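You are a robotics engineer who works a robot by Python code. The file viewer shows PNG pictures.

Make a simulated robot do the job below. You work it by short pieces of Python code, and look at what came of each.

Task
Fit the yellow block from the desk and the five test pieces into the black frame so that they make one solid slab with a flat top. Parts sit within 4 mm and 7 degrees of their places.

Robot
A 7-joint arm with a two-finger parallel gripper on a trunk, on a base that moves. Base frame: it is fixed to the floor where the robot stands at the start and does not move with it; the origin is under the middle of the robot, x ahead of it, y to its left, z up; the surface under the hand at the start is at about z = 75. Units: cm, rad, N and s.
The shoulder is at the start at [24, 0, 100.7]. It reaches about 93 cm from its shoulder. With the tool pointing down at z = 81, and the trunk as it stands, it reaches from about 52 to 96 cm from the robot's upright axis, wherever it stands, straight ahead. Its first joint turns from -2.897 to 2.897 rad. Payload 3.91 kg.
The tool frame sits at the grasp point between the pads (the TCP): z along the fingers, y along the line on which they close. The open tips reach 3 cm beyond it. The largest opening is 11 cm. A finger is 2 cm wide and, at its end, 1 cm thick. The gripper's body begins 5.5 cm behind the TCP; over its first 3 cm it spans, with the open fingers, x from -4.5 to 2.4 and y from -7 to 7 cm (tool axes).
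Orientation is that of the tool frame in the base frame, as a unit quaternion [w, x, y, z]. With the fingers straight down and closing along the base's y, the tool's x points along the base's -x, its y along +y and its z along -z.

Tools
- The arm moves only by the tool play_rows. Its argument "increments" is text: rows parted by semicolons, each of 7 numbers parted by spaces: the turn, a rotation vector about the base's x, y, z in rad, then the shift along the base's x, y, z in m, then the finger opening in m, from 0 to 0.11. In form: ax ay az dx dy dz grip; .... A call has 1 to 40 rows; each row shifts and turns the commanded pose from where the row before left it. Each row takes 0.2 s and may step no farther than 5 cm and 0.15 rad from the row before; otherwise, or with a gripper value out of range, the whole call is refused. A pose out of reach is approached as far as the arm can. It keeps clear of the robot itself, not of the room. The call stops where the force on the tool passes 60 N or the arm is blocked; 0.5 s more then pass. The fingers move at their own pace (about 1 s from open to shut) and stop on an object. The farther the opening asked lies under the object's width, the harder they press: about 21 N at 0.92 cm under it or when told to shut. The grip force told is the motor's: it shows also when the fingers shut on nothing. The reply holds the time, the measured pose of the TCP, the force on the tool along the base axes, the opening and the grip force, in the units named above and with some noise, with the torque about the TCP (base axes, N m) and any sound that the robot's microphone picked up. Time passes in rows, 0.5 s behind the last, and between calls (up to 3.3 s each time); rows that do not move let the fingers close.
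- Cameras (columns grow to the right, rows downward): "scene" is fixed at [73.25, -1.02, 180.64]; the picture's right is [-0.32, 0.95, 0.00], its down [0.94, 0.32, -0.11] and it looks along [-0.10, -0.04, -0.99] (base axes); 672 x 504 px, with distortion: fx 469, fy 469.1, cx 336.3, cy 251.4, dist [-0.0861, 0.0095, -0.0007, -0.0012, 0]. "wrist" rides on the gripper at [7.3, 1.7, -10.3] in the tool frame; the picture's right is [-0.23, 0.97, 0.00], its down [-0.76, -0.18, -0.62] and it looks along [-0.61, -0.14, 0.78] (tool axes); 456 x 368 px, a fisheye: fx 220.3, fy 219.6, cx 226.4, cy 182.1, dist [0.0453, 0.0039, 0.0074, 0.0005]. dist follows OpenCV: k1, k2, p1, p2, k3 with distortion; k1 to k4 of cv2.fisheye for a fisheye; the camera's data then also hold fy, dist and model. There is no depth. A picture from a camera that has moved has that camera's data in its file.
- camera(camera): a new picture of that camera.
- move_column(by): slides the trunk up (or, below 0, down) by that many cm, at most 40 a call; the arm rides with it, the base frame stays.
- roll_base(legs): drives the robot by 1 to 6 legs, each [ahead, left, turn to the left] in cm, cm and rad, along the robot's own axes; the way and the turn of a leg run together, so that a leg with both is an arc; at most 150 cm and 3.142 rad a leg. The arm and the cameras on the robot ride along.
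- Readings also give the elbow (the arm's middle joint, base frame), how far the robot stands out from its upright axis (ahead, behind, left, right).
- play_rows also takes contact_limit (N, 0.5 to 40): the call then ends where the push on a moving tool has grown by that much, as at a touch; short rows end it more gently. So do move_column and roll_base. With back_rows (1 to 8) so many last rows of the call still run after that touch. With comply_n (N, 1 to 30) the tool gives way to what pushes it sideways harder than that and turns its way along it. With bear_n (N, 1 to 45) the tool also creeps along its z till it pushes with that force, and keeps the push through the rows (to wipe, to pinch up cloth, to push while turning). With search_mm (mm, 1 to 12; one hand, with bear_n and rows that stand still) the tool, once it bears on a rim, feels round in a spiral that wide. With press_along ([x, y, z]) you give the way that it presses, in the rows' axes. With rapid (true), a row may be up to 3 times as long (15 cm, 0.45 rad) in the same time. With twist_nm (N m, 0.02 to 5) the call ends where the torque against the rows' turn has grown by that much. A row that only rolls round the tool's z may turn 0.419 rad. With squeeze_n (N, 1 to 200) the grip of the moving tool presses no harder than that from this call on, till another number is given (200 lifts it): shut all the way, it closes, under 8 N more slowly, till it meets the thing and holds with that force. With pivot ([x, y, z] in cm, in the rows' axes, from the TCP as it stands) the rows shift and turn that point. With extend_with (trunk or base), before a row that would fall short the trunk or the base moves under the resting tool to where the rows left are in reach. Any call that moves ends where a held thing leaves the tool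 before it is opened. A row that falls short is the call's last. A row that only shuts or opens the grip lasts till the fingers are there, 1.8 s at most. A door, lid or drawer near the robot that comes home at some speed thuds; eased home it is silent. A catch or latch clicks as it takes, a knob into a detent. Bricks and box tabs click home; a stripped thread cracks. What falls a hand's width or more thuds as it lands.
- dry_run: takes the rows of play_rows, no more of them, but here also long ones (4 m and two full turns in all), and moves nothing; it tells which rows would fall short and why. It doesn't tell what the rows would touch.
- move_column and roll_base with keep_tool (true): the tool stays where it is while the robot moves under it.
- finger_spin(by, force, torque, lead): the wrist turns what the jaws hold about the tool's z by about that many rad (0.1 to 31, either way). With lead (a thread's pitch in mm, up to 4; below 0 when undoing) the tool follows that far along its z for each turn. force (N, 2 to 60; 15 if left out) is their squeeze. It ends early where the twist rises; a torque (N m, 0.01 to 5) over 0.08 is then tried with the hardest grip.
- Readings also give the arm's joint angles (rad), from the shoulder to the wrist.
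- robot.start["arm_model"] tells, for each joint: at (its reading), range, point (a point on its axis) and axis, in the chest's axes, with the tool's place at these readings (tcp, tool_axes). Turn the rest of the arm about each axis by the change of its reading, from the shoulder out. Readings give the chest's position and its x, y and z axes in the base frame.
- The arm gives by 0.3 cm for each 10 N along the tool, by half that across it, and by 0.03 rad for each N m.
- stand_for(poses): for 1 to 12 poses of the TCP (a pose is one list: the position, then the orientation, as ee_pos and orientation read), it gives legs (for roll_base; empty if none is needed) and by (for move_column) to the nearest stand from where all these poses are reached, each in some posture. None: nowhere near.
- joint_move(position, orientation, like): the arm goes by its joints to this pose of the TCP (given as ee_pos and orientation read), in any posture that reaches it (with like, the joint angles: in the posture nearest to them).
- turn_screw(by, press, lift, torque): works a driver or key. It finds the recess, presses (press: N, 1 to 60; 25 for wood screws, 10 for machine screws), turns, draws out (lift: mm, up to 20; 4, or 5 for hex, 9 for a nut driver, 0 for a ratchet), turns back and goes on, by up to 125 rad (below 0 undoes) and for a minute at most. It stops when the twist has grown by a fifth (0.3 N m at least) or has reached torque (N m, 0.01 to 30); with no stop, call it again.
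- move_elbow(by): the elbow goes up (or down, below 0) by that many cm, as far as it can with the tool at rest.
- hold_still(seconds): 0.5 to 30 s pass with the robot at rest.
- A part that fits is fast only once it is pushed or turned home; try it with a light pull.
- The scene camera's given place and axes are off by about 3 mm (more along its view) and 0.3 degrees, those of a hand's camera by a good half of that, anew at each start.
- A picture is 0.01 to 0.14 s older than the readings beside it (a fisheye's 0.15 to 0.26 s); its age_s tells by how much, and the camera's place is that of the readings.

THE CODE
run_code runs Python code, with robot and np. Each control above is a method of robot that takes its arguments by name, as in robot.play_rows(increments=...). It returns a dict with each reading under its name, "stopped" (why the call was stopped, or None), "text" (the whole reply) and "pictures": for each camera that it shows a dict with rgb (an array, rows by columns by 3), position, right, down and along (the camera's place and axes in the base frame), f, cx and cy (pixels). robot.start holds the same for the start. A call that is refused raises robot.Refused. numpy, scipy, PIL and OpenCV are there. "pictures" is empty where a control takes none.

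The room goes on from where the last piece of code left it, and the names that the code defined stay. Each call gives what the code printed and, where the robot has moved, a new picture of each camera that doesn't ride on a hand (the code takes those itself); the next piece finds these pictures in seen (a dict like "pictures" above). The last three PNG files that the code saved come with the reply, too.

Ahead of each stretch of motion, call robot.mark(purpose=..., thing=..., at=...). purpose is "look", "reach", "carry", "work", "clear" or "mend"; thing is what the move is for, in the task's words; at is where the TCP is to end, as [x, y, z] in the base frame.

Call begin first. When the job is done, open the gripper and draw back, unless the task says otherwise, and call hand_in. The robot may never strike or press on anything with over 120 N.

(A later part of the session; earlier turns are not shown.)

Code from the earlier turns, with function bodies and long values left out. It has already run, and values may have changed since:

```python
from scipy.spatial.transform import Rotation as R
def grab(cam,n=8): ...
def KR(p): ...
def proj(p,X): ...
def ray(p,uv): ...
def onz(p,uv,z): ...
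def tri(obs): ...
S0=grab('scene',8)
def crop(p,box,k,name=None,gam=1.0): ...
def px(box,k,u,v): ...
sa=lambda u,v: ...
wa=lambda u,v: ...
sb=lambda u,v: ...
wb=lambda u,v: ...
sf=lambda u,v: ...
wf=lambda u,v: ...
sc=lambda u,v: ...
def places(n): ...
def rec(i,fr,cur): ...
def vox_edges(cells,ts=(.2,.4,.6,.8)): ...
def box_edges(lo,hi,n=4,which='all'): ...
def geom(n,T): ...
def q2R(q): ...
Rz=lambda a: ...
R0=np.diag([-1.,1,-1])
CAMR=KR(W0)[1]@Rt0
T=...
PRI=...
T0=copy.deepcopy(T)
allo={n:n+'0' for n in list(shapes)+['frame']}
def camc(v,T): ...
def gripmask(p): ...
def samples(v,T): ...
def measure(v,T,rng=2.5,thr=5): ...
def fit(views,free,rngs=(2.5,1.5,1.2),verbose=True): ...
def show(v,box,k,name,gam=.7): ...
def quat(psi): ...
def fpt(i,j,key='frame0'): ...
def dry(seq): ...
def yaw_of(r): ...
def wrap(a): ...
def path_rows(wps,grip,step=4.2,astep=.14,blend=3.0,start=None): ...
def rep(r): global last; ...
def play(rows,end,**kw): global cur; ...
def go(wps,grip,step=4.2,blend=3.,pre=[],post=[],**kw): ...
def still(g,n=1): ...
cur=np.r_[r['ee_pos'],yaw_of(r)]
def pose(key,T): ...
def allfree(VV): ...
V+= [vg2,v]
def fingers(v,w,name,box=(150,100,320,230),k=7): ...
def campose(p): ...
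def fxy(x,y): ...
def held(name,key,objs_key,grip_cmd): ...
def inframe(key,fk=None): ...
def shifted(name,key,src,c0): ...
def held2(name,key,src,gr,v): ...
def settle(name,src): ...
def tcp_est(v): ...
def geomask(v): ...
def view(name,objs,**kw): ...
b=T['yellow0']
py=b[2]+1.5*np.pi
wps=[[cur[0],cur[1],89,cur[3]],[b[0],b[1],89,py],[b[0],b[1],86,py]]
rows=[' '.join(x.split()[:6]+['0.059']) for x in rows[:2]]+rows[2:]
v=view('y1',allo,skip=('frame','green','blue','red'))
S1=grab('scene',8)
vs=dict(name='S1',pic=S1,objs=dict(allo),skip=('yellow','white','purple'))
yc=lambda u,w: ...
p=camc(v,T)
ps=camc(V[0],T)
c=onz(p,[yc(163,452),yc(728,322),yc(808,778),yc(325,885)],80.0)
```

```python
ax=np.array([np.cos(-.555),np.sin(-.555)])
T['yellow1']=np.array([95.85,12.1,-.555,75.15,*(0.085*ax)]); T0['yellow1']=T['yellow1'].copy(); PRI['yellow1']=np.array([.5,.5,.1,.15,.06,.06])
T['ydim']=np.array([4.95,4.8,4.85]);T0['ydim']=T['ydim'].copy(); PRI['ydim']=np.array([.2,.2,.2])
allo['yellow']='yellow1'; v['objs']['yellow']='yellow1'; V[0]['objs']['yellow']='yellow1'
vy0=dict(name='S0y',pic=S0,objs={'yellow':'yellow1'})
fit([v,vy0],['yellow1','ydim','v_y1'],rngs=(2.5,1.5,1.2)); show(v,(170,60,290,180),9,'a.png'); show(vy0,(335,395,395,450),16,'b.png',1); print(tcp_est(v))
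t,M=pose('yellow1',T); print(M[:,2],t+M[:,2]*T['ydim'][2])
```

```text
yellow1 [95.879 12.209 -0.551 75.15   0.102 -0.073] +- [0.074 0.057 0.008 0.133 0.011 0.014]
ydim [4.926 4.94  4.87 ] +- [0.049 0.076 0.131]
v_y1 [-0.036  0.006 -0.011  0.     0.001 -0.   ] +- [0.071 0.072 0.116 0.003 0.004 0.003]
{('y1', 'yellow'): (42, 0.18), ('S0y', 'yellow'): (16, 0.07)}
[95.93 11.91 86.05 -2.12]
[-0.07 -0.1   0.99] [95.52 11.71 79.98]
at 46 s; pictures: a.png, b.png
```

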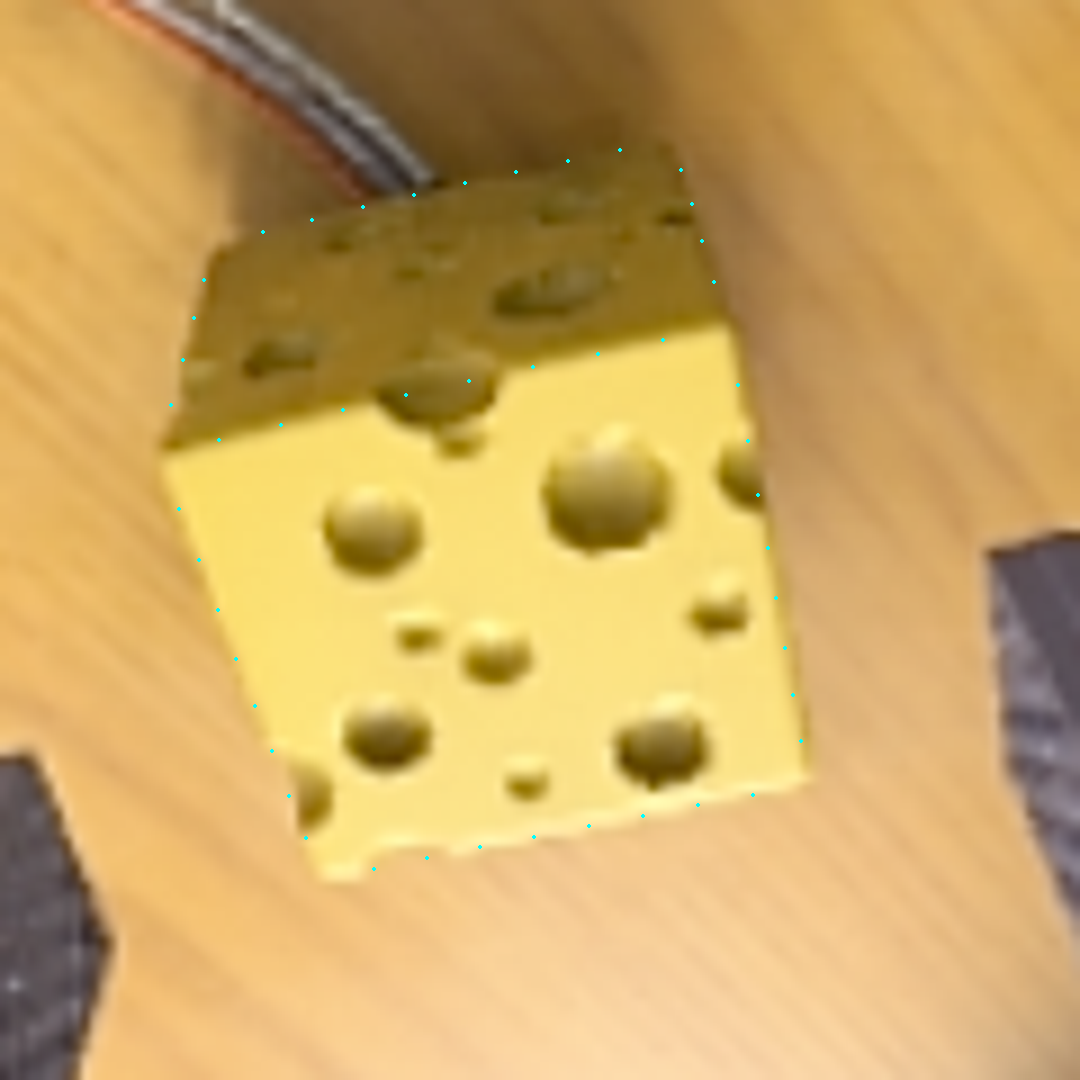

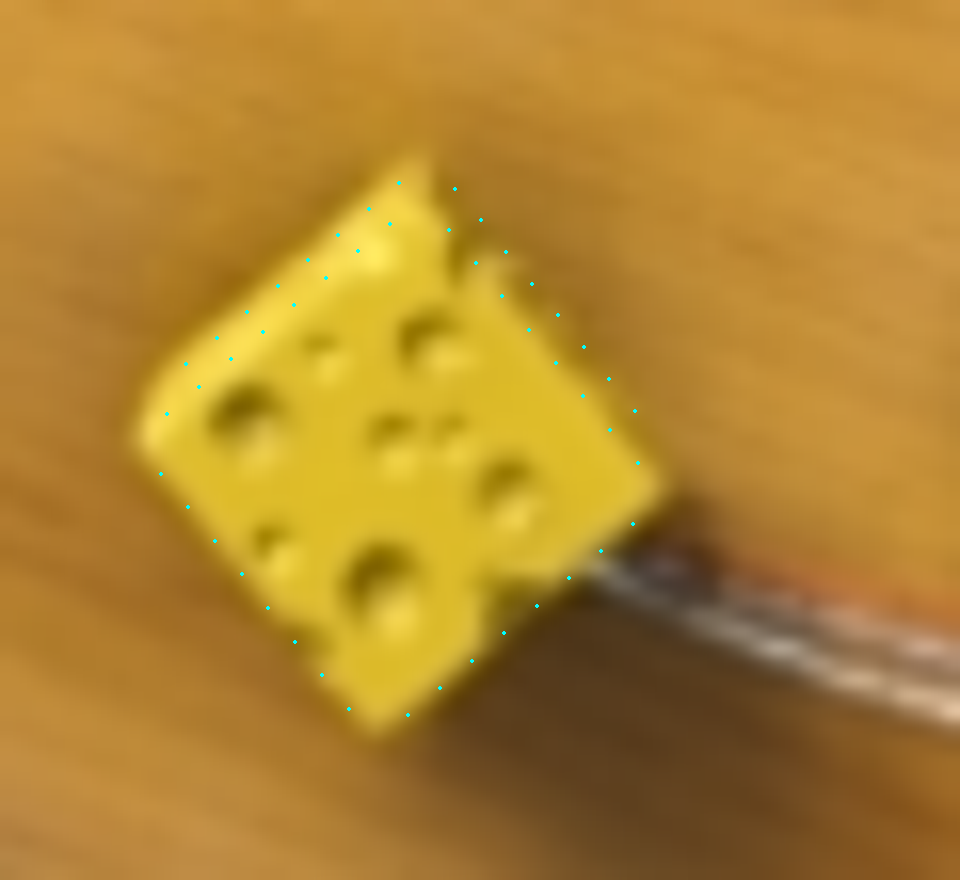

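```python
vy1=v; tl=np.zeros(2)
def RT(psi,t): return Rz(psi)@R0@R.from_rotvec([t[0],t[1],0]).as_matrix()
def tilt_rows(rows,t1,i0=0,i1=None):
    global tl
    A=np.array([[float(x) for x in r.split()] for r in rows]); i1=len(A) if i1 is None else i1
    psi=cur[3]+np.r_[0,np.cumsum(A[:,2])]; f=np.clip((np.arange(len(A)+1)-i0)/(i1-i0),0,1); out=[]
    for k in range(len(A)):
        rv=R.from_matrix(RT(psi[k+1],tl+(t1-tl)*f[k+1])@RT(psi[k],tl+(t1-tl)*f[k]).T).as_rotvec()
        out.append(' '.join(f'{x:.6f}' for x in np.r_[rv,A[k,3:]]))
    tl=np.array(t1,float); return out
e=tcp_est(v); want=np.array([95.45,11.58,81.78,-.552+1.5*np.pi])
tgt=cur+np.r_[want[:3]-e[:3],wrap(want[3]-e[3])]; print(tgt)
rows=tilt_rows(path_rows([tgt+[0,0,1.8,0],tgt],7.2,step=2,blend=1),np.array([0,.122]),0,4); print(len(rows))
r=play(rows+still(3.7,2),tgt); gr=r
v=view('y2',allo,skip=('frame','green','blue','red','white','purple')); show(v,(130,50,330,220),6,'a.png')
```

```text
[95.18 11.61 81.73  4.16]
5
t 48.2 stop None cmd [95.185 11.61  81.731  4.16 ] ee [95.39, 11.73, 81.8] yaw -2.122 tilt [0.064 0.098] F [-0.4, 0.3, 0.5] Tq [0.02, 0.03, 0.0] w 4.88 ff 21.4 ['mean force: [0.21, -0.15, 0.41]']
y2 cam tcp [95.382 11.643 81.86 ] -2.125 [0.065 0.098]
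at 48 s; pictures: scene, a.png
```

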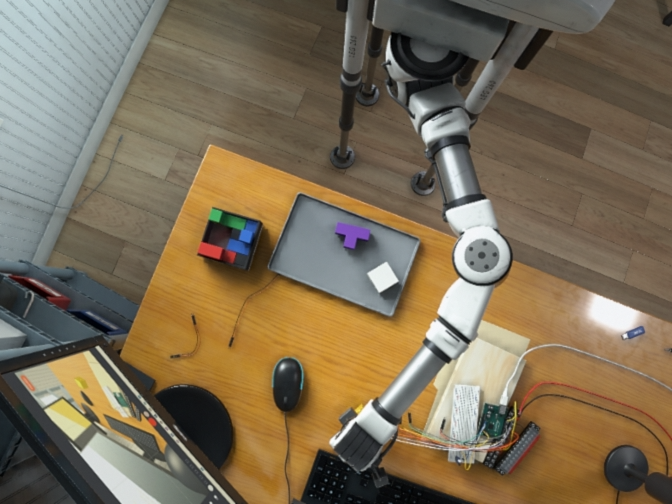

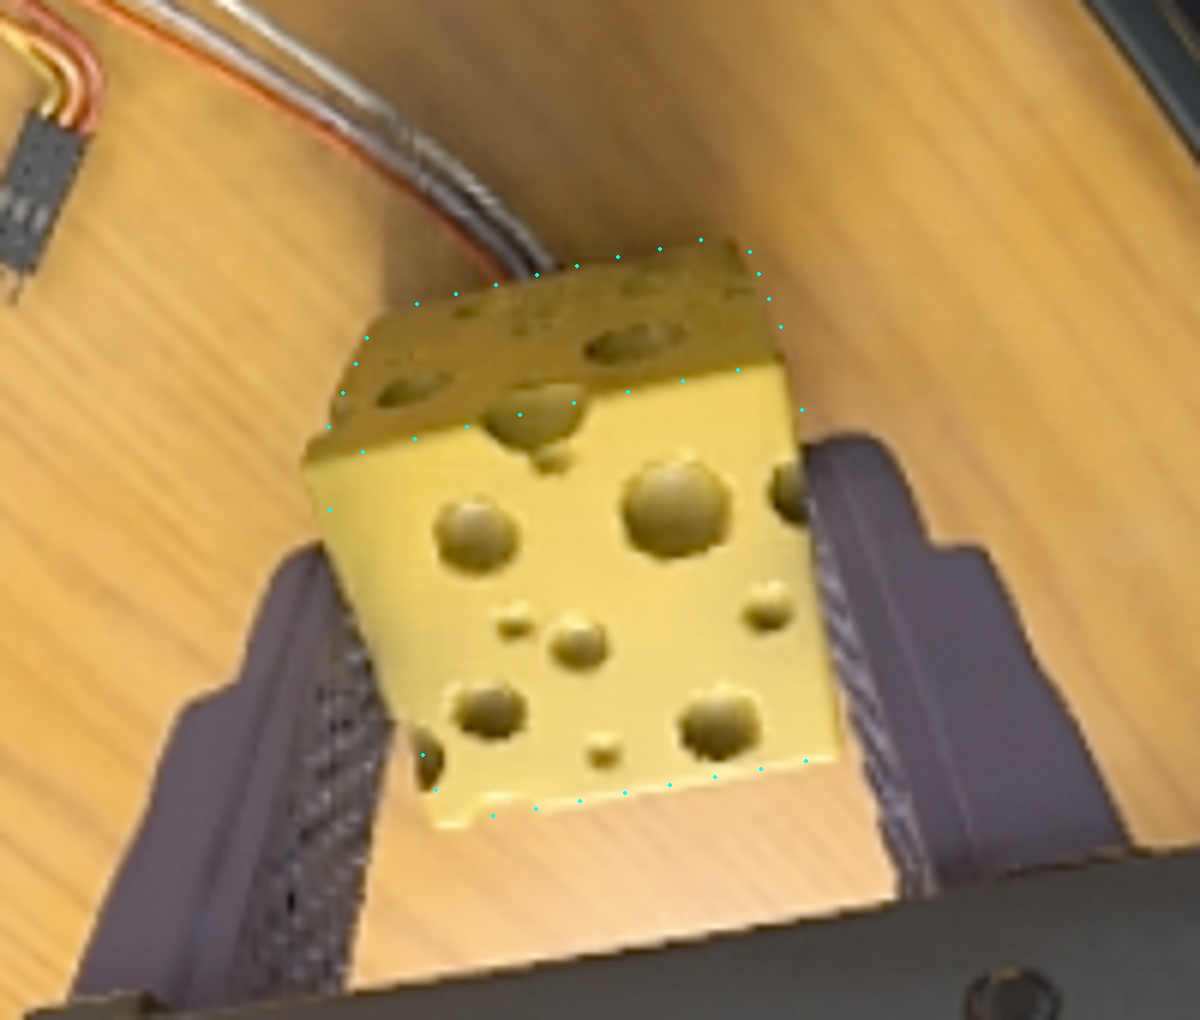

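```python
vy2=v; T['yellow2']=T['yellow1'].copy(); T0['yellow2']=T['yellow1'].copy(); PRI['yellow2']=np.array([.2,.2,.05,.1,.03,.03]); v['objs']['yellow']='yellow2'
T0['ydim']=np.array([4.95,4.95,4.95]); PRI['ydim']=np.array([.03,.1,.1])
fit([vy0,vy1,vy2],['yellow1','yellow2','ydim','v_y1','v_y2'],rngs=(2.5,1.5,1.2))
def inhand(key,v):
    d=T[v['key']]; p=v['pic']; M=R.from_rotvec(d[3:]).as_matrix()@KR(p)[1].T@CAMR; t,Mo=pose(key,T)
    return np.array2string(M.T@(t-tcp_est(v)[:3]),precision=3),np.array2string(M.T@Mo,precision=3)
print(*inhand('yellow2',v))
xy=fxy(.08,-2.58)
robot.mark(purpose='carry',thing='yellow block',at=[*xy,82.4])
tgt=cur+[-.2,-.3,4.5,0]
r=play(tilt_rows(path_rows([tgt],3.7,step=2),np.array([0,0.]),1)+still(3.7),tgt)
v=view('y3',allo,skip=('frame','green','blue','red','white','purple')); crop(v['pic'],(0,0,456,260),3,'a.png')
```

```text
yellow1 [95.866 12.206 -0.551 75.095  0.101 -0.072] +- [0.071 0.057 0.008 0.111 0.009 0.012]
yellow2 [95.792 12.216 -0.55  75.154  0.091 -0.072] +- [0.11  0.107 0.009 0.086 0.008 0.011]
ydim [4.944 4.958 4.915] +- [0.024 0.045 0.077]
v_y1 [-0.029  0.018  0.029  0.     0.001 -0.   ] +- [0.067 0.066 0.101 0.003 0.003 0.003]
v_y2 [ 0.022 -0.002 -0.006  0.    -0.001  0.   ] +- [0.091 0.091 0.095 0.004 0.004 0.003]
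{('S0y', 'yellow'): (16, 0.07), ('y1', 'yellow'): (42, 0.18), ('y2', 'yellow'): (30, 0.19)}
[-0.109 -0.003  6.731] [[ 0.005  1.     0.003]
 [ 1.    -0.005 -0.01 ]
 [-0.01   0.003 -1.   ]]
t 49.7 stop None cmd [94.985 11.31  86.231  4.16 ] ee [95.05, 11.29, 86.27] yaw -2.124 tilt [-0.001 -0.01 ] F [0.0, 0.5, 0.6] Tq [-0.03, 0.01, -0.01] w 4.88 ff 21.3 []
y3 cam tcp [95.289 11.41  86.328] -2.128 [-0.001 -0.01 ]
at 50 s; pictures: scene, a.png
```

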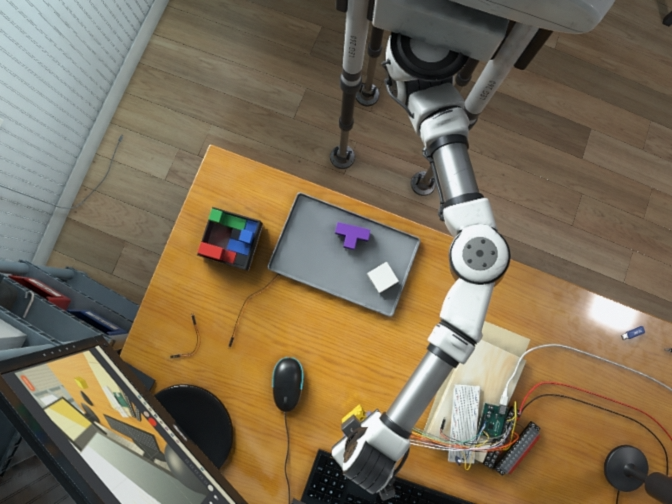

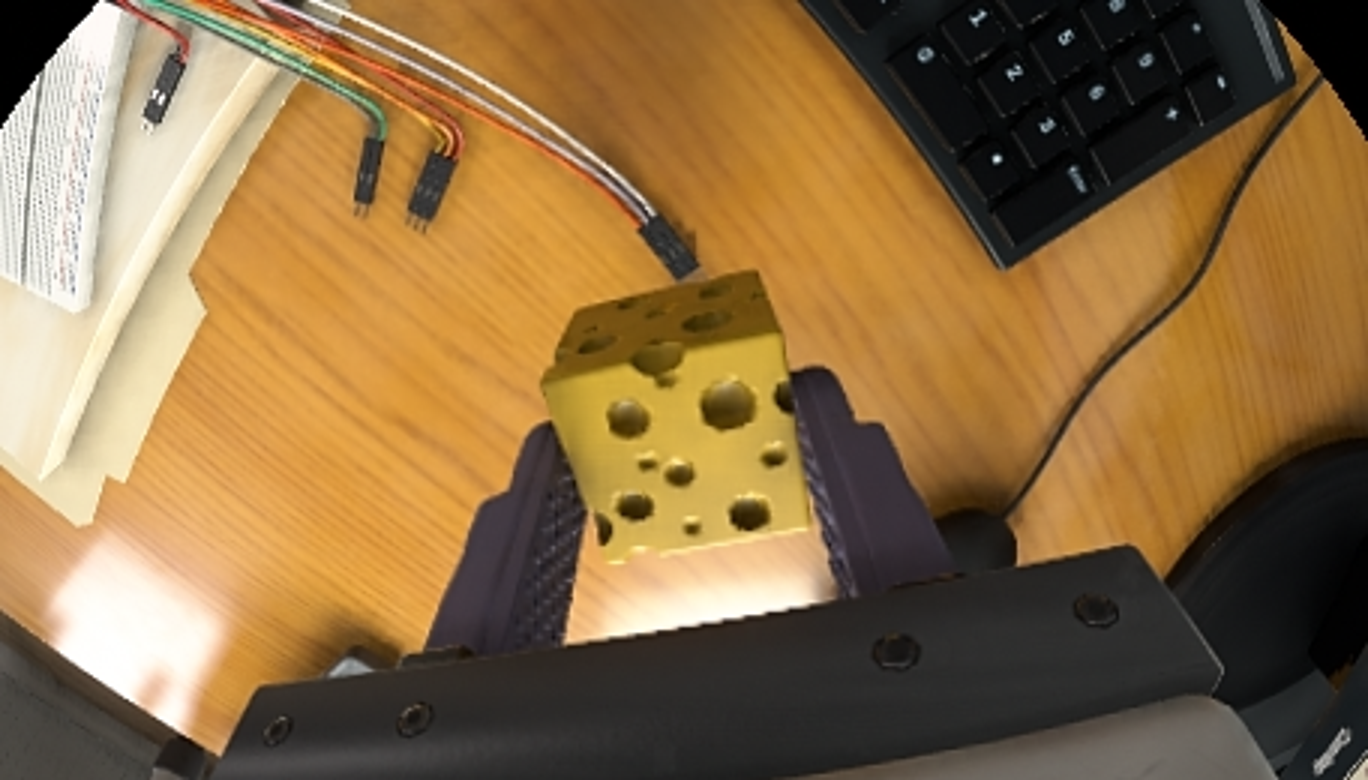

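```python
fy=T['frame0'][2]+np.pi; xy=fxy(.08+.1,-2.58+.06)
wps=[cur+[-2,-3,4.3,-.07],[*xy,90.5,fy],[*xy,88.1,fy]]
r=play(tilt_rows(path_rows(wps,3.7,step=4,blend=2.5),np.array([.005,.008]),1,8)+still(3.7,2),wps[-1])
def held3(name,key,src,v0,v):
    def TP(v):
        d=T[v['key']]; return tcp_est(v),R.from_rotvec(d[3:]).as_matrix()@KR(v['pic'])[1].T@CAMR
    (e0,M0),(e1,M1)=TP(v0),TP(v); t,M=pose(src,T); D=M1@M0.T; p=e1[:3]+D@(t-e0[:3]); y=T[src][2]+wrap(e1[3]-e0[3]); rv=R.from_matrix(D@M@Rz(-y)).as_rotvec()
    T[key]=np.array([p[0],p[1],y+rv[2],p[2],rv[0],rv[1]]); T0[key]=T[key].copy(); PRI[key]=np.array([.2,.2,.03,.12,.012,.012]); allo[name]=key; v['objs'][name]=key
v=view('y4',allo); held3('yellow','yellowH','yellow2',vy2,v)
fit([v],['yellowH','v_y4'],rngs=(3,2,1.2))
vs['skip']=('yellow',); fit([vs,v],['yellowH','v_y4','redF','blueF'],rngs=(1.5,1.2))
print(inframe('yellowH'),inframe('redF'),inframe('greenF'),inframe('blueF')); show(v,(125,40,305,210),7,'a.png',.55)
```

```text
t 53.3 stop None cmd [ 67.454 -30.532  88.1     3.183] ee [67.46, -30.55, 88.34] yaw -3.100 tilt [0.002 0.002] F [1.4, -0.3, -0.1] Tq [0.0, -0.01, -0.02] w 4.88 ff 21.2 ['mean force: [0.09, 0.39, -0.36]']
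y4 cam tcp [ 67.579 -30.69   88.165] -3.105 [0.001 0.004]
yellowH [ 67.451 -30.566  -1.534  81.428  -0.002   0.006] +- [0.029 0.038 0.008 0.054 0.008 0.005]
v_y4 [ 0.037  0.085 -0.032  0.002  0.003  0.003] +- [0.041 0.023 0.042 0.001 0.002 0.001]
{('y4', 'yellow'): (30, 0.16), ('y4', 'red'): (25, 0.46), ('y4', 'blue'): (22, 0.35), ('y4', 'purple'): (75, 0.1), ('y4', 'white'): (40, 0.13), ('y4', 'frame'): (61, 0.29)}
yellowH [ 67.387 -30.562  -1.535  81.449  -0.004   0.004] +- [0.03  0.04  0.008 0.058 0.009 0.005]
v_y4 [-0.072  0.087  0.016  0.001  0.001  0.002] +- [0.045 0.027 0.048 0.001 0.002 0.001]
redF [ 71.097 -30.438   3.178  75.673] +- [0.021 0.027 0.008 0.066]
blueF [ 65.697 -24.203   1.607  75.718] +- [0.029 0.032 0.012 0.056]
{('S1', 'red'): (15, 0.3), ('S1', 'green'): (11, 0.06), ('S1', 'blue'): (16, 0.15), ('S1', 'purple'): (28, 0.13), ('S1', 'white'): (24, 0.29), ('S1', 'frame'): (34, 0.25), ('y4', 'yellow'): (29, 0.16), ('y4', 'red'): (21, 0.12), ('y4', 'blue'): (20, 0.09), ('y4', 'purple'): (75, 0.1), ('y4', 'white'): (40, 0.1), ('y4', 'frame'): (56, 0.23)}
[ 0.11 -2.55  5.83 -1.58] [ 3.82 -2.58  0.05  3.14] [-3.74 -3.86  0.06 -0.  ] [-1.31  3.88  0.1   1.57]
at 53 s; pictures: scene, a.png
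```

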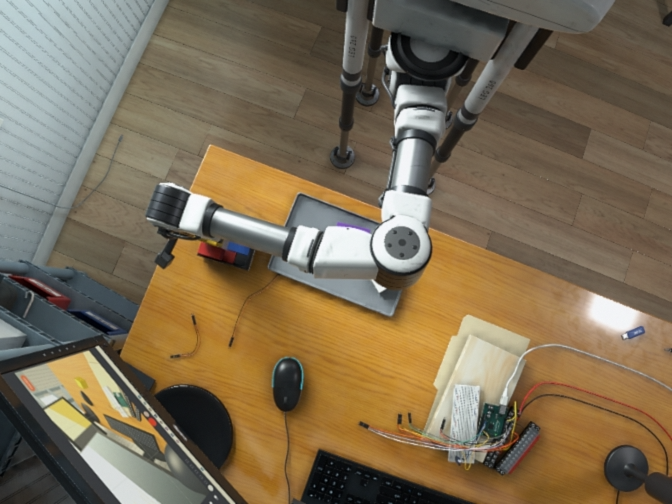

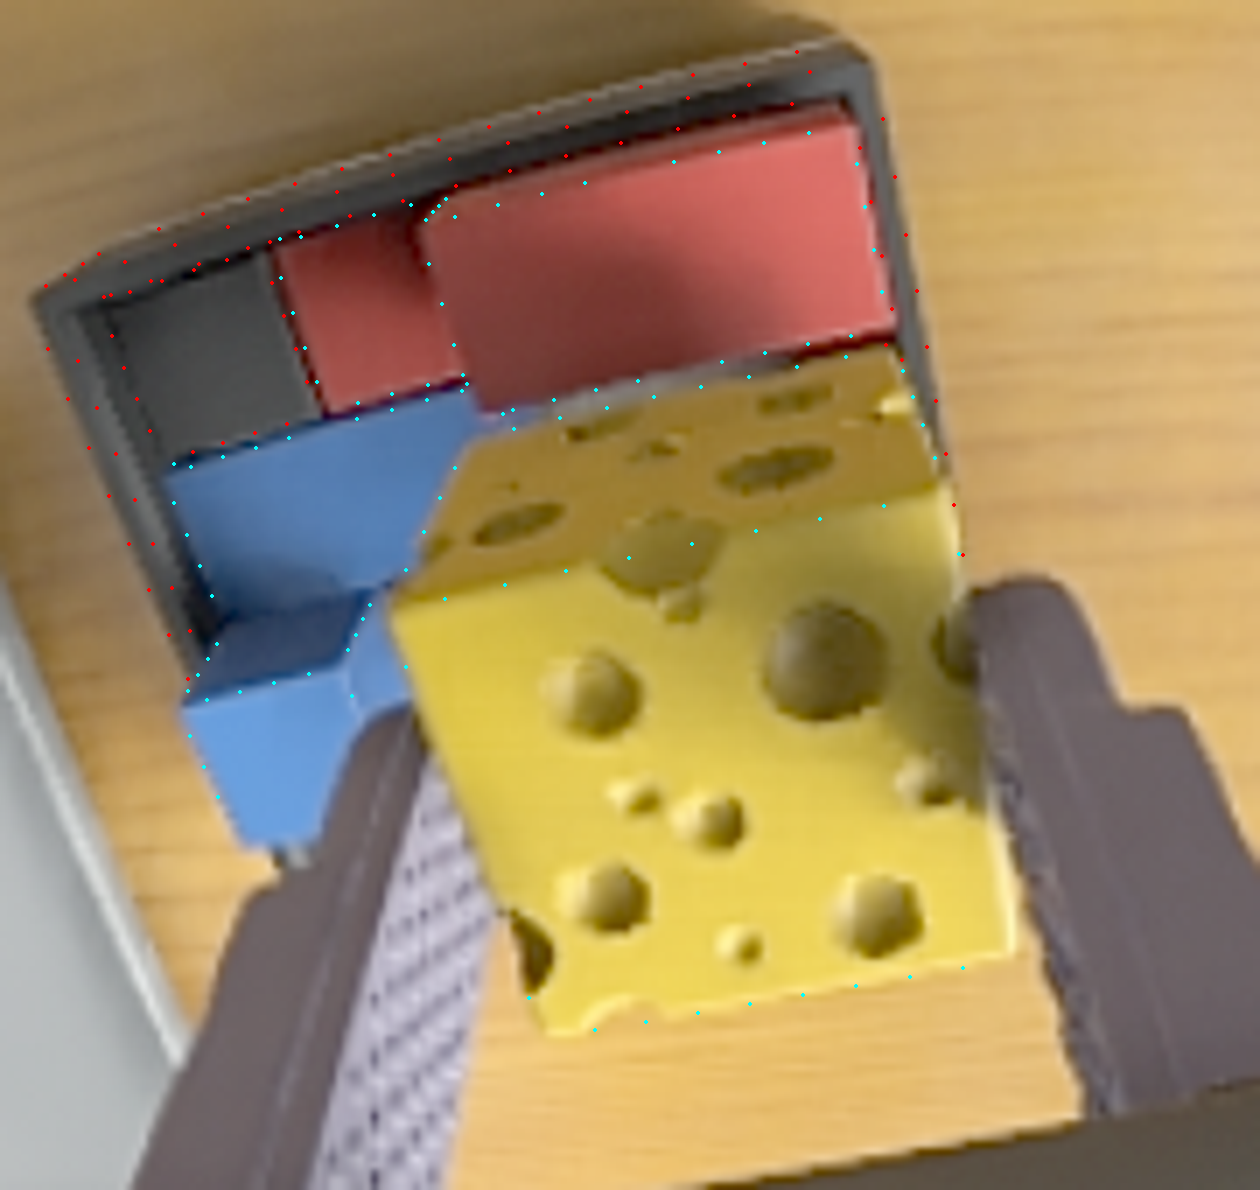

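```python
vy4=v; c0=cur.copy(); d=Rz(.041)@[-.07,-.04,0]
r=go([[cur[0]+d[0],cur[1]+d[1],cur[2]-.5,cur[3]],[cur[0]+d[0],cur[1]+d[1],cur[2]-5.8,cur[3]]],3.7,step=.6,blend=.2,post=still(3.7,2),contact_limit=4)
v=view('y5',allo); held3('yellow','yellowI','yellowH',vy4,v); fit([v],['yellowI','v_y5'],rngs=(3,2,1.2)); print(inframe('yellowI')); show(v,(100,20,310,215),6,'a.png',.5)
```

```text
t 56.7 stop stopped in row 14: the force on the tool changed by as much as was asked; the commanded pose now lies on the row's line, as far along as the tool got cmd [ 67.31  -30.57   82.37    3.186] ee [67.31, -30.57, 82.37] yaw -3.098 tilt [0.002 0.002] F [-0.6, 0.2, -0.6] Tq [0.04, 0.02, -0.02] w 4.88 ff 20.6 []
y5 cam tcp [ 67.655 -30.619  82.37 ] -3.102 [0.    0.002]
yellowI [ 67.361 -30.581  -1.534  75.68   -0.005  -0.002] +- [0.068 0.057 0.011 0.067 0.011 0.009]
v_y5 [-0.198 -0.027 -0.01   0.003  0.003 -0.001] +- [0.026 0.014 0.021 0.001 0.002 0.001]
{('y5', 'yellow'): (13, 0.2), ('y5', 'red'): (32, 0.56), ('y5', 'green'): (10, 0.2), ('y5', 'blue'): (24, 0.18), ('y5', 'purple'): (69, 0.11), ('y5', 'white'): (15, 0.12), ('y5', 'frame'): (83, 0.24)}
[ 0.09 -2.57  0.06 -1.57]
at 57 s; pictures: scene, a.png
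```

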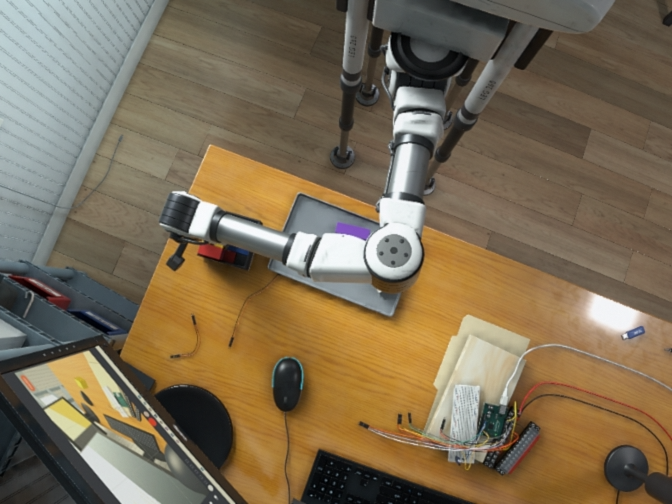

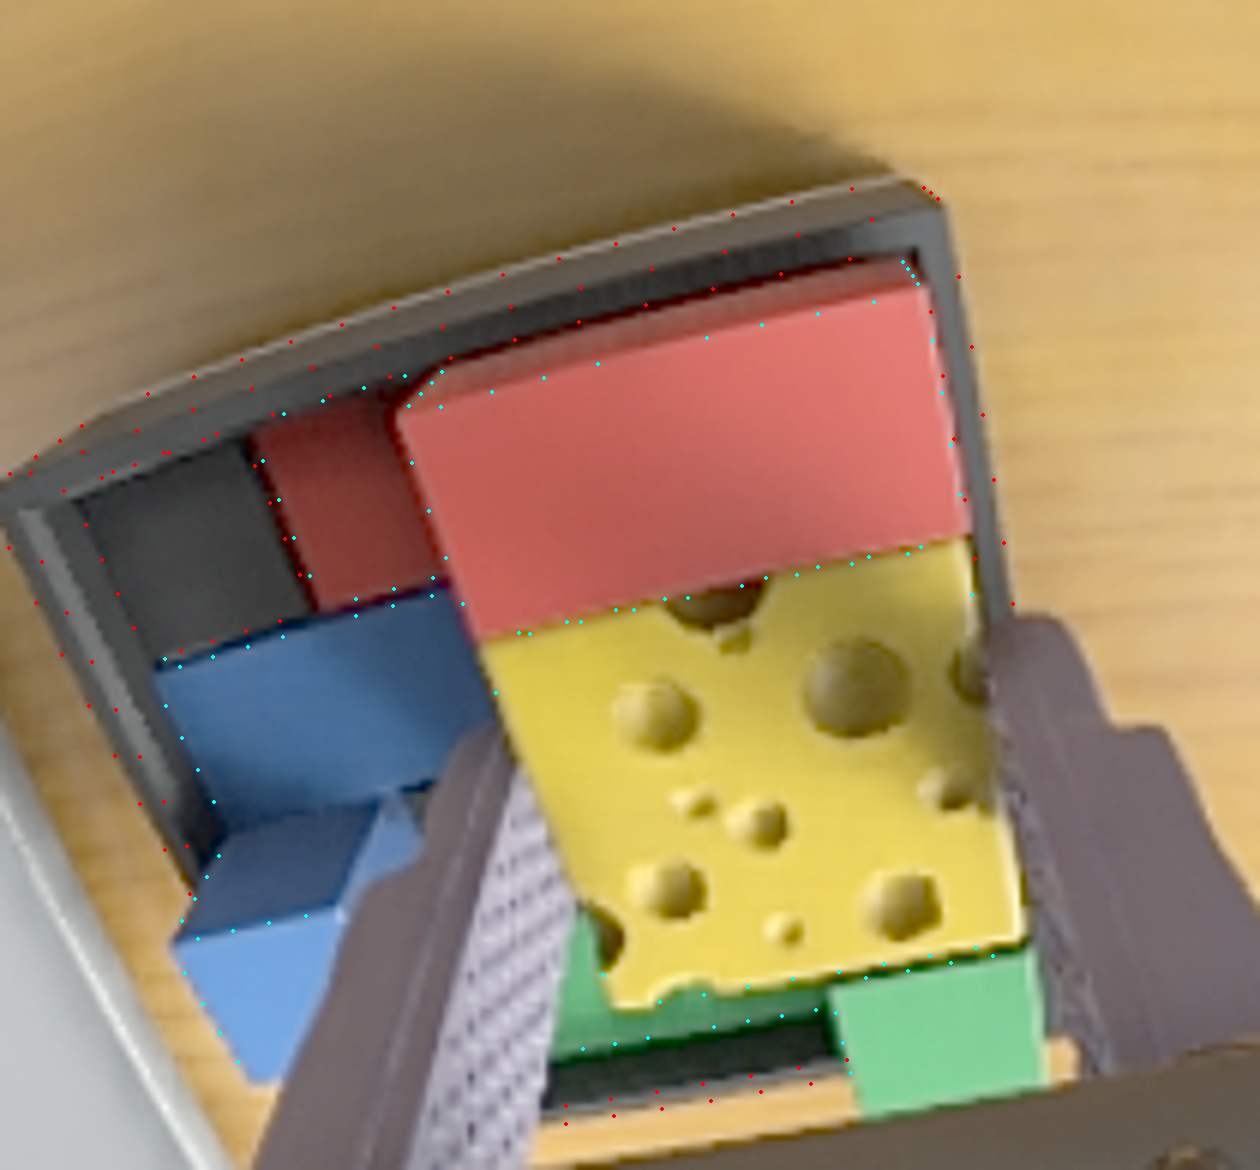

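```python
vy5=v; settle('yellow','yellowI'); b=T['purple0']; py=b[2]+np.pi/2
wps=[[cur[0],cur[1],86.8,cur[3]],[b[0],b[1],86.8,py],[b[0],b[1],83,py]]
dr=dry(wps+[[b[0],b[1],79.6,py],[b[0],b[1],87,py],[*fxy(-2.6,1.27),87,1.612],[*fxy(-2.6,1.27),82.4,1.612]])['text']; print(dr)
if 'every row' in dr:
    robot.mark(purpose='clear',thing='yellow block',at=[cur[0],cur[1],86])
    r=play(still(5.8),cur)
    robot.mark(purpose='reach',thing='purple test piece',at=[b[0],b[1],79.7])
    rows=path_rows(wps,6.6,blend=2.2); rows=[' '.join(x.split()[:6]+['0.058']) for x in rows[:2]]+rows[2:]
    r=play(rows+still(6.6,2),wps[-1])
    v=view('p1',allo); fit([v],['v_p1'],rngs=(3,2,1.2)); show(v,(0,0,456,260),3,'a.png'); print(tcp_est(v))
```

```text
every row is in reach
t 57.5 stop None cmd [ 67.31  -30.57   82.37    3.186] ee [67.31, -30.57, 82.37] yaw -3.098 tilt [0.002 0.002] F [1.0, -1.1, 0.2] Tq [-0.02, -0.02, -0.01] w 5.8 ff 0.1 ['mean force: [-0.28, 0.03, 0.32]']
t 61.0 stop None cmd [58.132 -2.591 83.     1.665] ee [58.33, -2.6, 83.17] yaw 1.660 tilt [ 0.003 -0.003] F [-0.4, -0.5, 0.1] Tq [0.04, -0.03, 0.02] w 6.59 ff 0.1 ['mean force: [0.11, 0.4, -0.37]']
p1 cam tcp [58.224 -2.591 83.134] 1.657 [0.003 0.002]
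v_p1 [ 0.082 -0.051  0.031 -0.003  0.     0.001] +- [0.051 0.046 0.051 0.003 0.003 0.002]
{('p1', 'purple'): (59, 0.17), ('p1', 'white'): (12, 0.16)}
[58.3  -2.67 83.14  1.66]
at 61 s; pictures: scene, a.png
```

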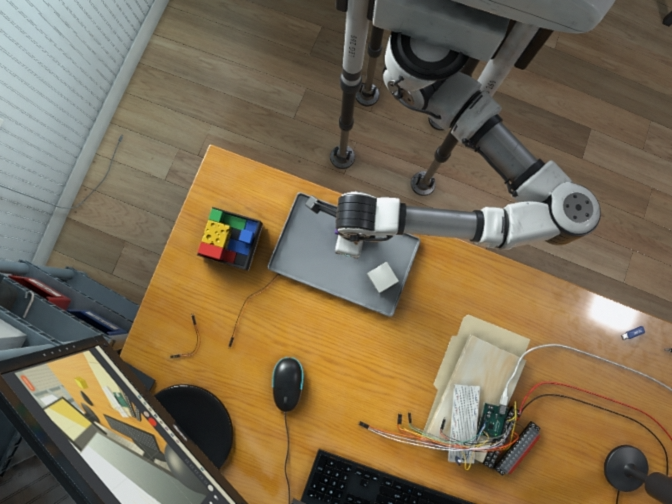

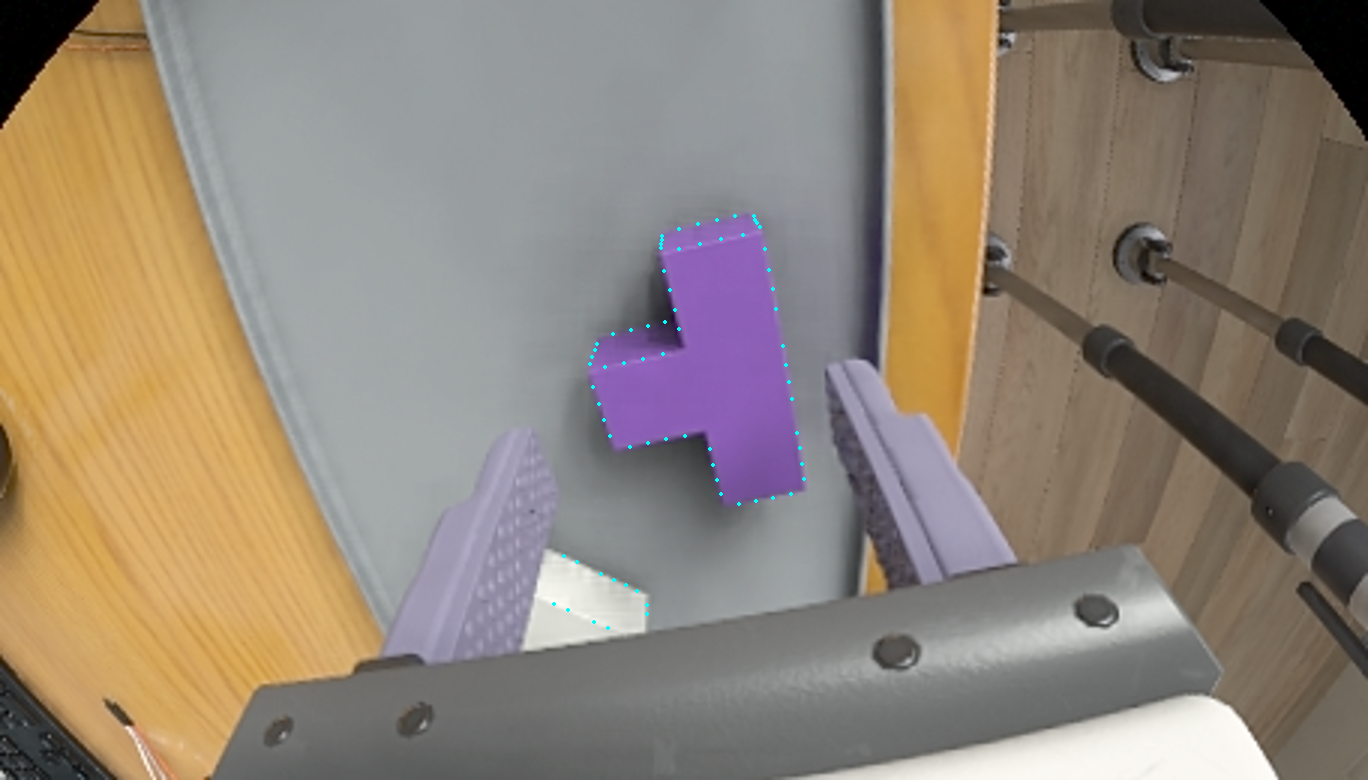

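```python
e=tcp_est(v); tgt=cur+np.r_[np.array([b[0],b[1],79.72])-e[:3],wrap(py-e[3])]
r=go([tgt],6.6,step=2.5,post=still(3.7)); gr=r
if 4.6<r['gripper_width']<5.2:
    xy=fxy(-2.6,1.28); fy=T['frame0'][2]+np.pi/2
    robot.mark(purpose='carry',thing='purple test piece',at=[*xy,82.4])
    r=go([[cur[0],cur[1],87.8,cur[3]],[*xy,87.8,fy],[*xy,85.5,fy]],3.7,step=4,blend=3,post=still(3.7,2))
    v=view('p2',allo); held2('purple','purpleH','purple0',gr,v); show(v,(0,0,456,260),3,'a.png',.55)
    fit([v],['purpleH','v_p2'],rngs=(3.5,2,1.2)); print(inframe('purpleH')); show(v,(110,10,300,190),6,'b.png',.55)
```

```text
t 62.8 stop None cmd [57.968 -2.512 79.575  1.671] ee [58.29, -2.51, 79.65] yaw 1.668 tilt [ 0.004 -0.001] F [0.6, 0.3, 0.1] Tq [-0.02, -0.01, 0.03] w 4.93 ff 20.7 []
t 65.7 stop None cmd [ 64.519 -26.85   85.5     1.612] ee [64.85, -26.81, 85.67] yaw 1.613 tilt [-0.001 -0.004] F [-0.2, -0.2, 0.4] Tq [-0.03, 0.02, 0.01] w 4.93 ff 21.1 ['mean force: [0.27, 0.26, -0.69]']
p2 cam tcp [ 64.789 -26.789  85.556] 1.609 [-0.002 -0.002]
purpleH [ 64.809 -26.751   0.035  81.4    -0.013  -0.004] +- [0.028 0.029 0.005 0.047 0.008 0.009]
v_p2 [-0.026 -0.005  0.049  0.002  0.001 -0.001] +- [0.053 0.049 0.032 0.003 0.003 0.002]
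{('p2', 'yellow'): (9, 0.18), ('p2', 'red'): (14, 0.11), ('p2', 'green'): (10, 0.45), ('p2', 'blue'): (3, 0.38), ('p2', 'purple'): (39, 0.2), ('p2', 'frame'): (24, 0.09)}
[-2.31  1.37  5.78 -0.01]
at 66 s; pictures: scene, a.png, b.png
```

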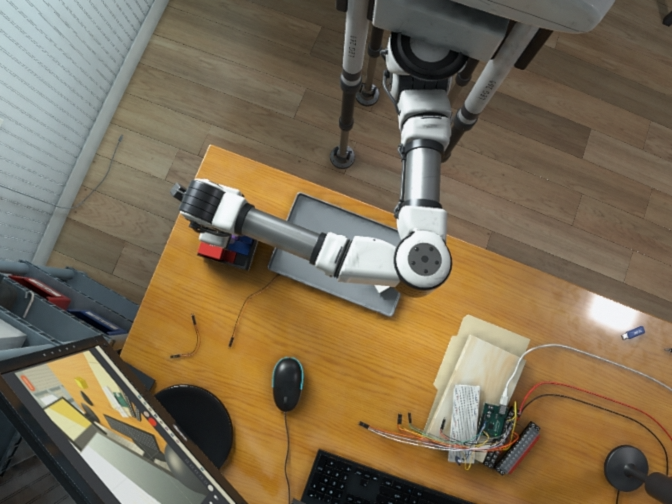

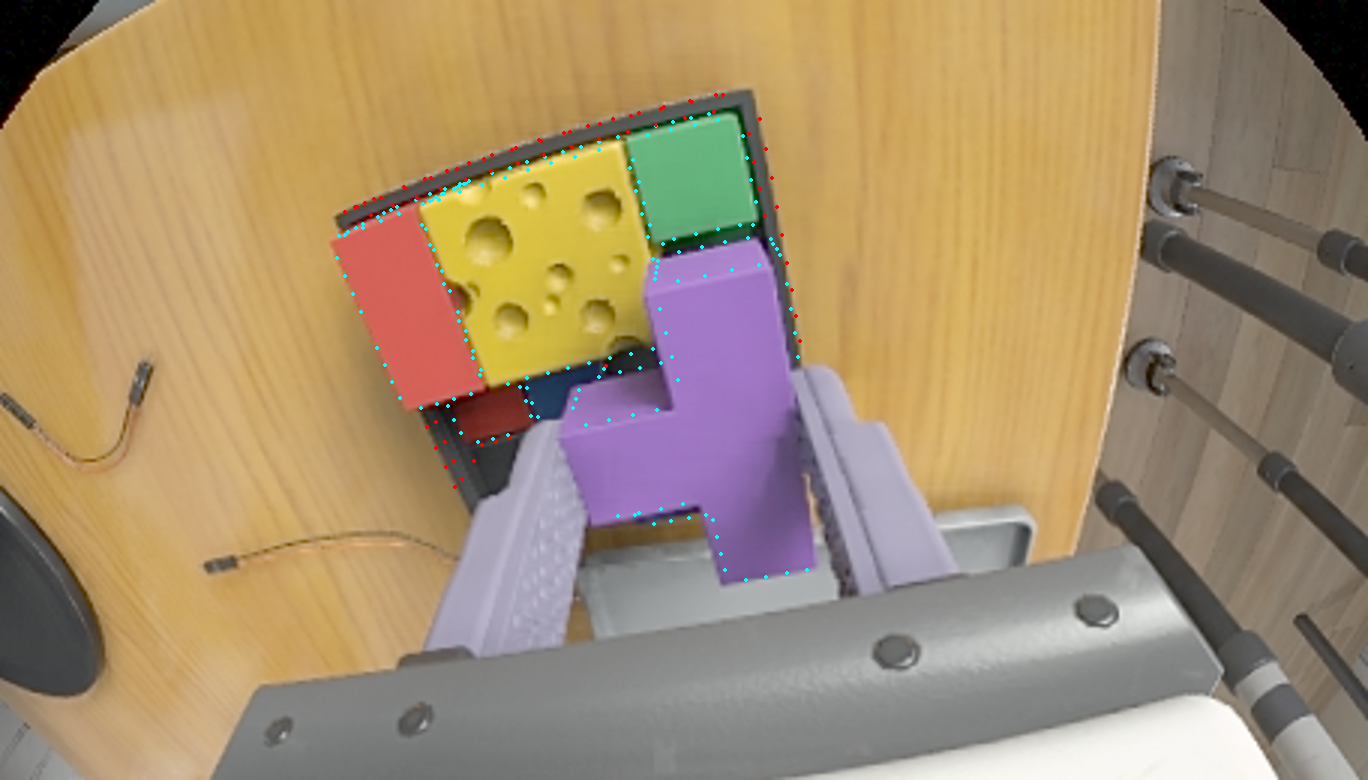

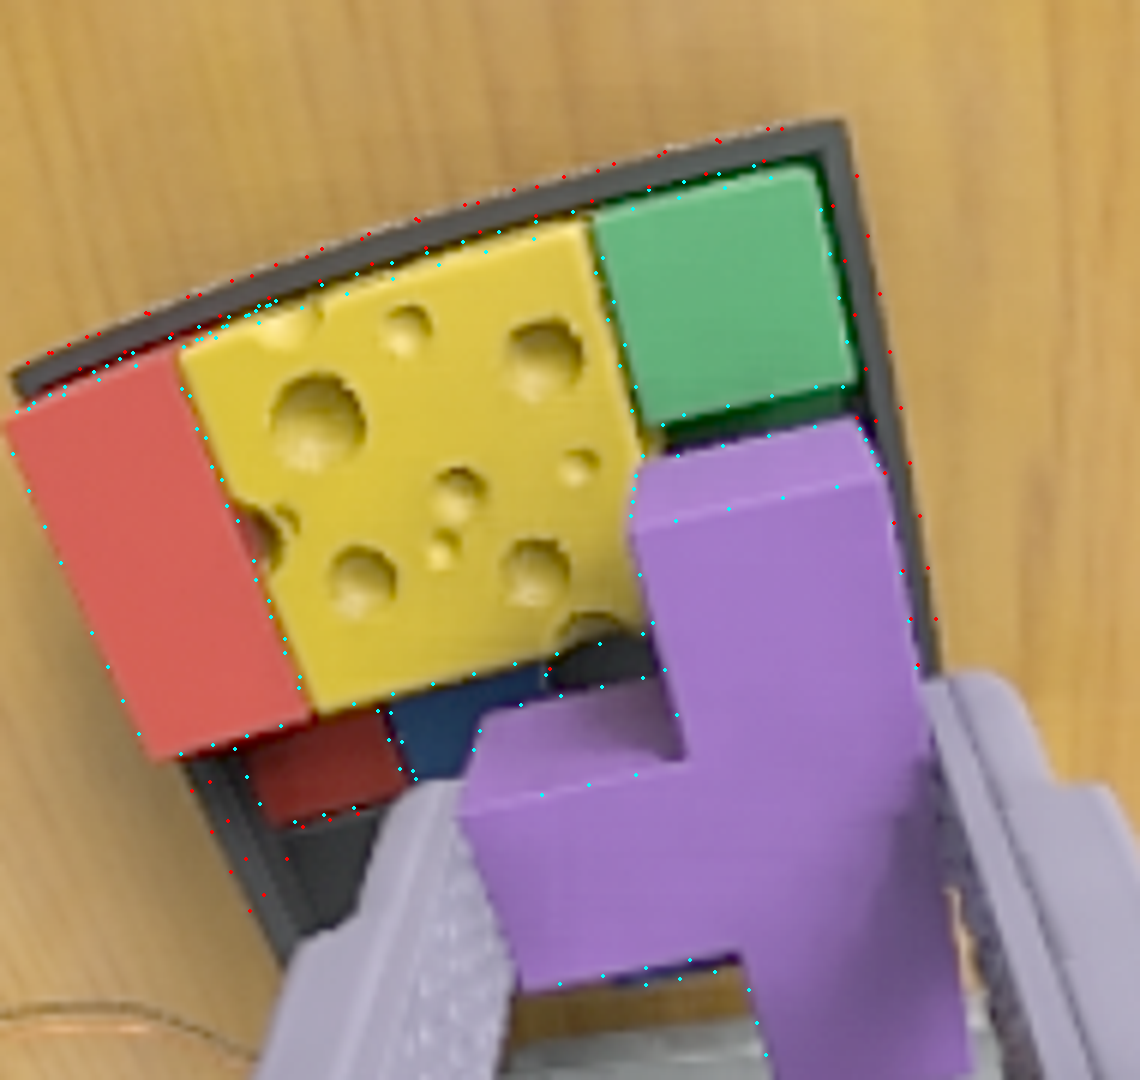

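```python
vp2=v; d=Rz(.041)@[-.29,-.09,0]
r=go([[cur[0]+d[0],cur[1]+d[1],cur[2]-.4,cur[3]+.004],[cur[0]+d[0],cur[1]+d[1],cur[2]-3.3,cur[3]+.004]],3.7,step=.55,blend=.15,post=still(3.7,2),contact_limit=4)
v=view('p3',allo); held3('purple','purpleI','purpleH',vp2,v); fit([v],['purpleI','v_p3'],rngs=(3,2,1.2)); print(inframe('purpleI')); show(v,(80,10,310,205),6,'a.png',.5)
```

```text
t 68.7 stop stopped in row 11: the force on the tool changed by as much as was asked; the commanded pose now lies on the row's line, as far along as the tool got cmd [ 64.58  -26.86   82.39    1.613] ee [64.58, -26.86, 82.39] yaw 1.613 tilt [-0.003 -0.003] F [0.5, 0.4, 0.5] Tq [0.04, -0.03, 0.0] w 4.93 ff 20.6 ['mean force: [2.21, -0.79, 1.92]']
p3 cam tcp [ 64.447 -26.891  82.384] 1.607 [-0.002 -0.   ]
purpleI [ 64.516 -26.878   0.038  78.181  -0.013  -0.005] +- [0.045 0.043 0.009 0.056 0.008 0.011]
v_p3 [ 0.034  0.044 -0.092  0.002 -0.     0.   ] +- [0.035 0.033 0.026 0.002 0.003 0.002]
{('p3', 'yellow'): (19, 0.22), ('p3', 'red'): (17, 0.29), ('p3', 'green'): (15, 0.36), ('p3', 'blue'): (14, 0.28), ('p3', 'purple'): (25, 0.11), ('p3', 'frame'): (30, 0.13)}
[-2.6   1.25  2.56 -0.  ]
at 69 s; pictures: scene, a.png
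```

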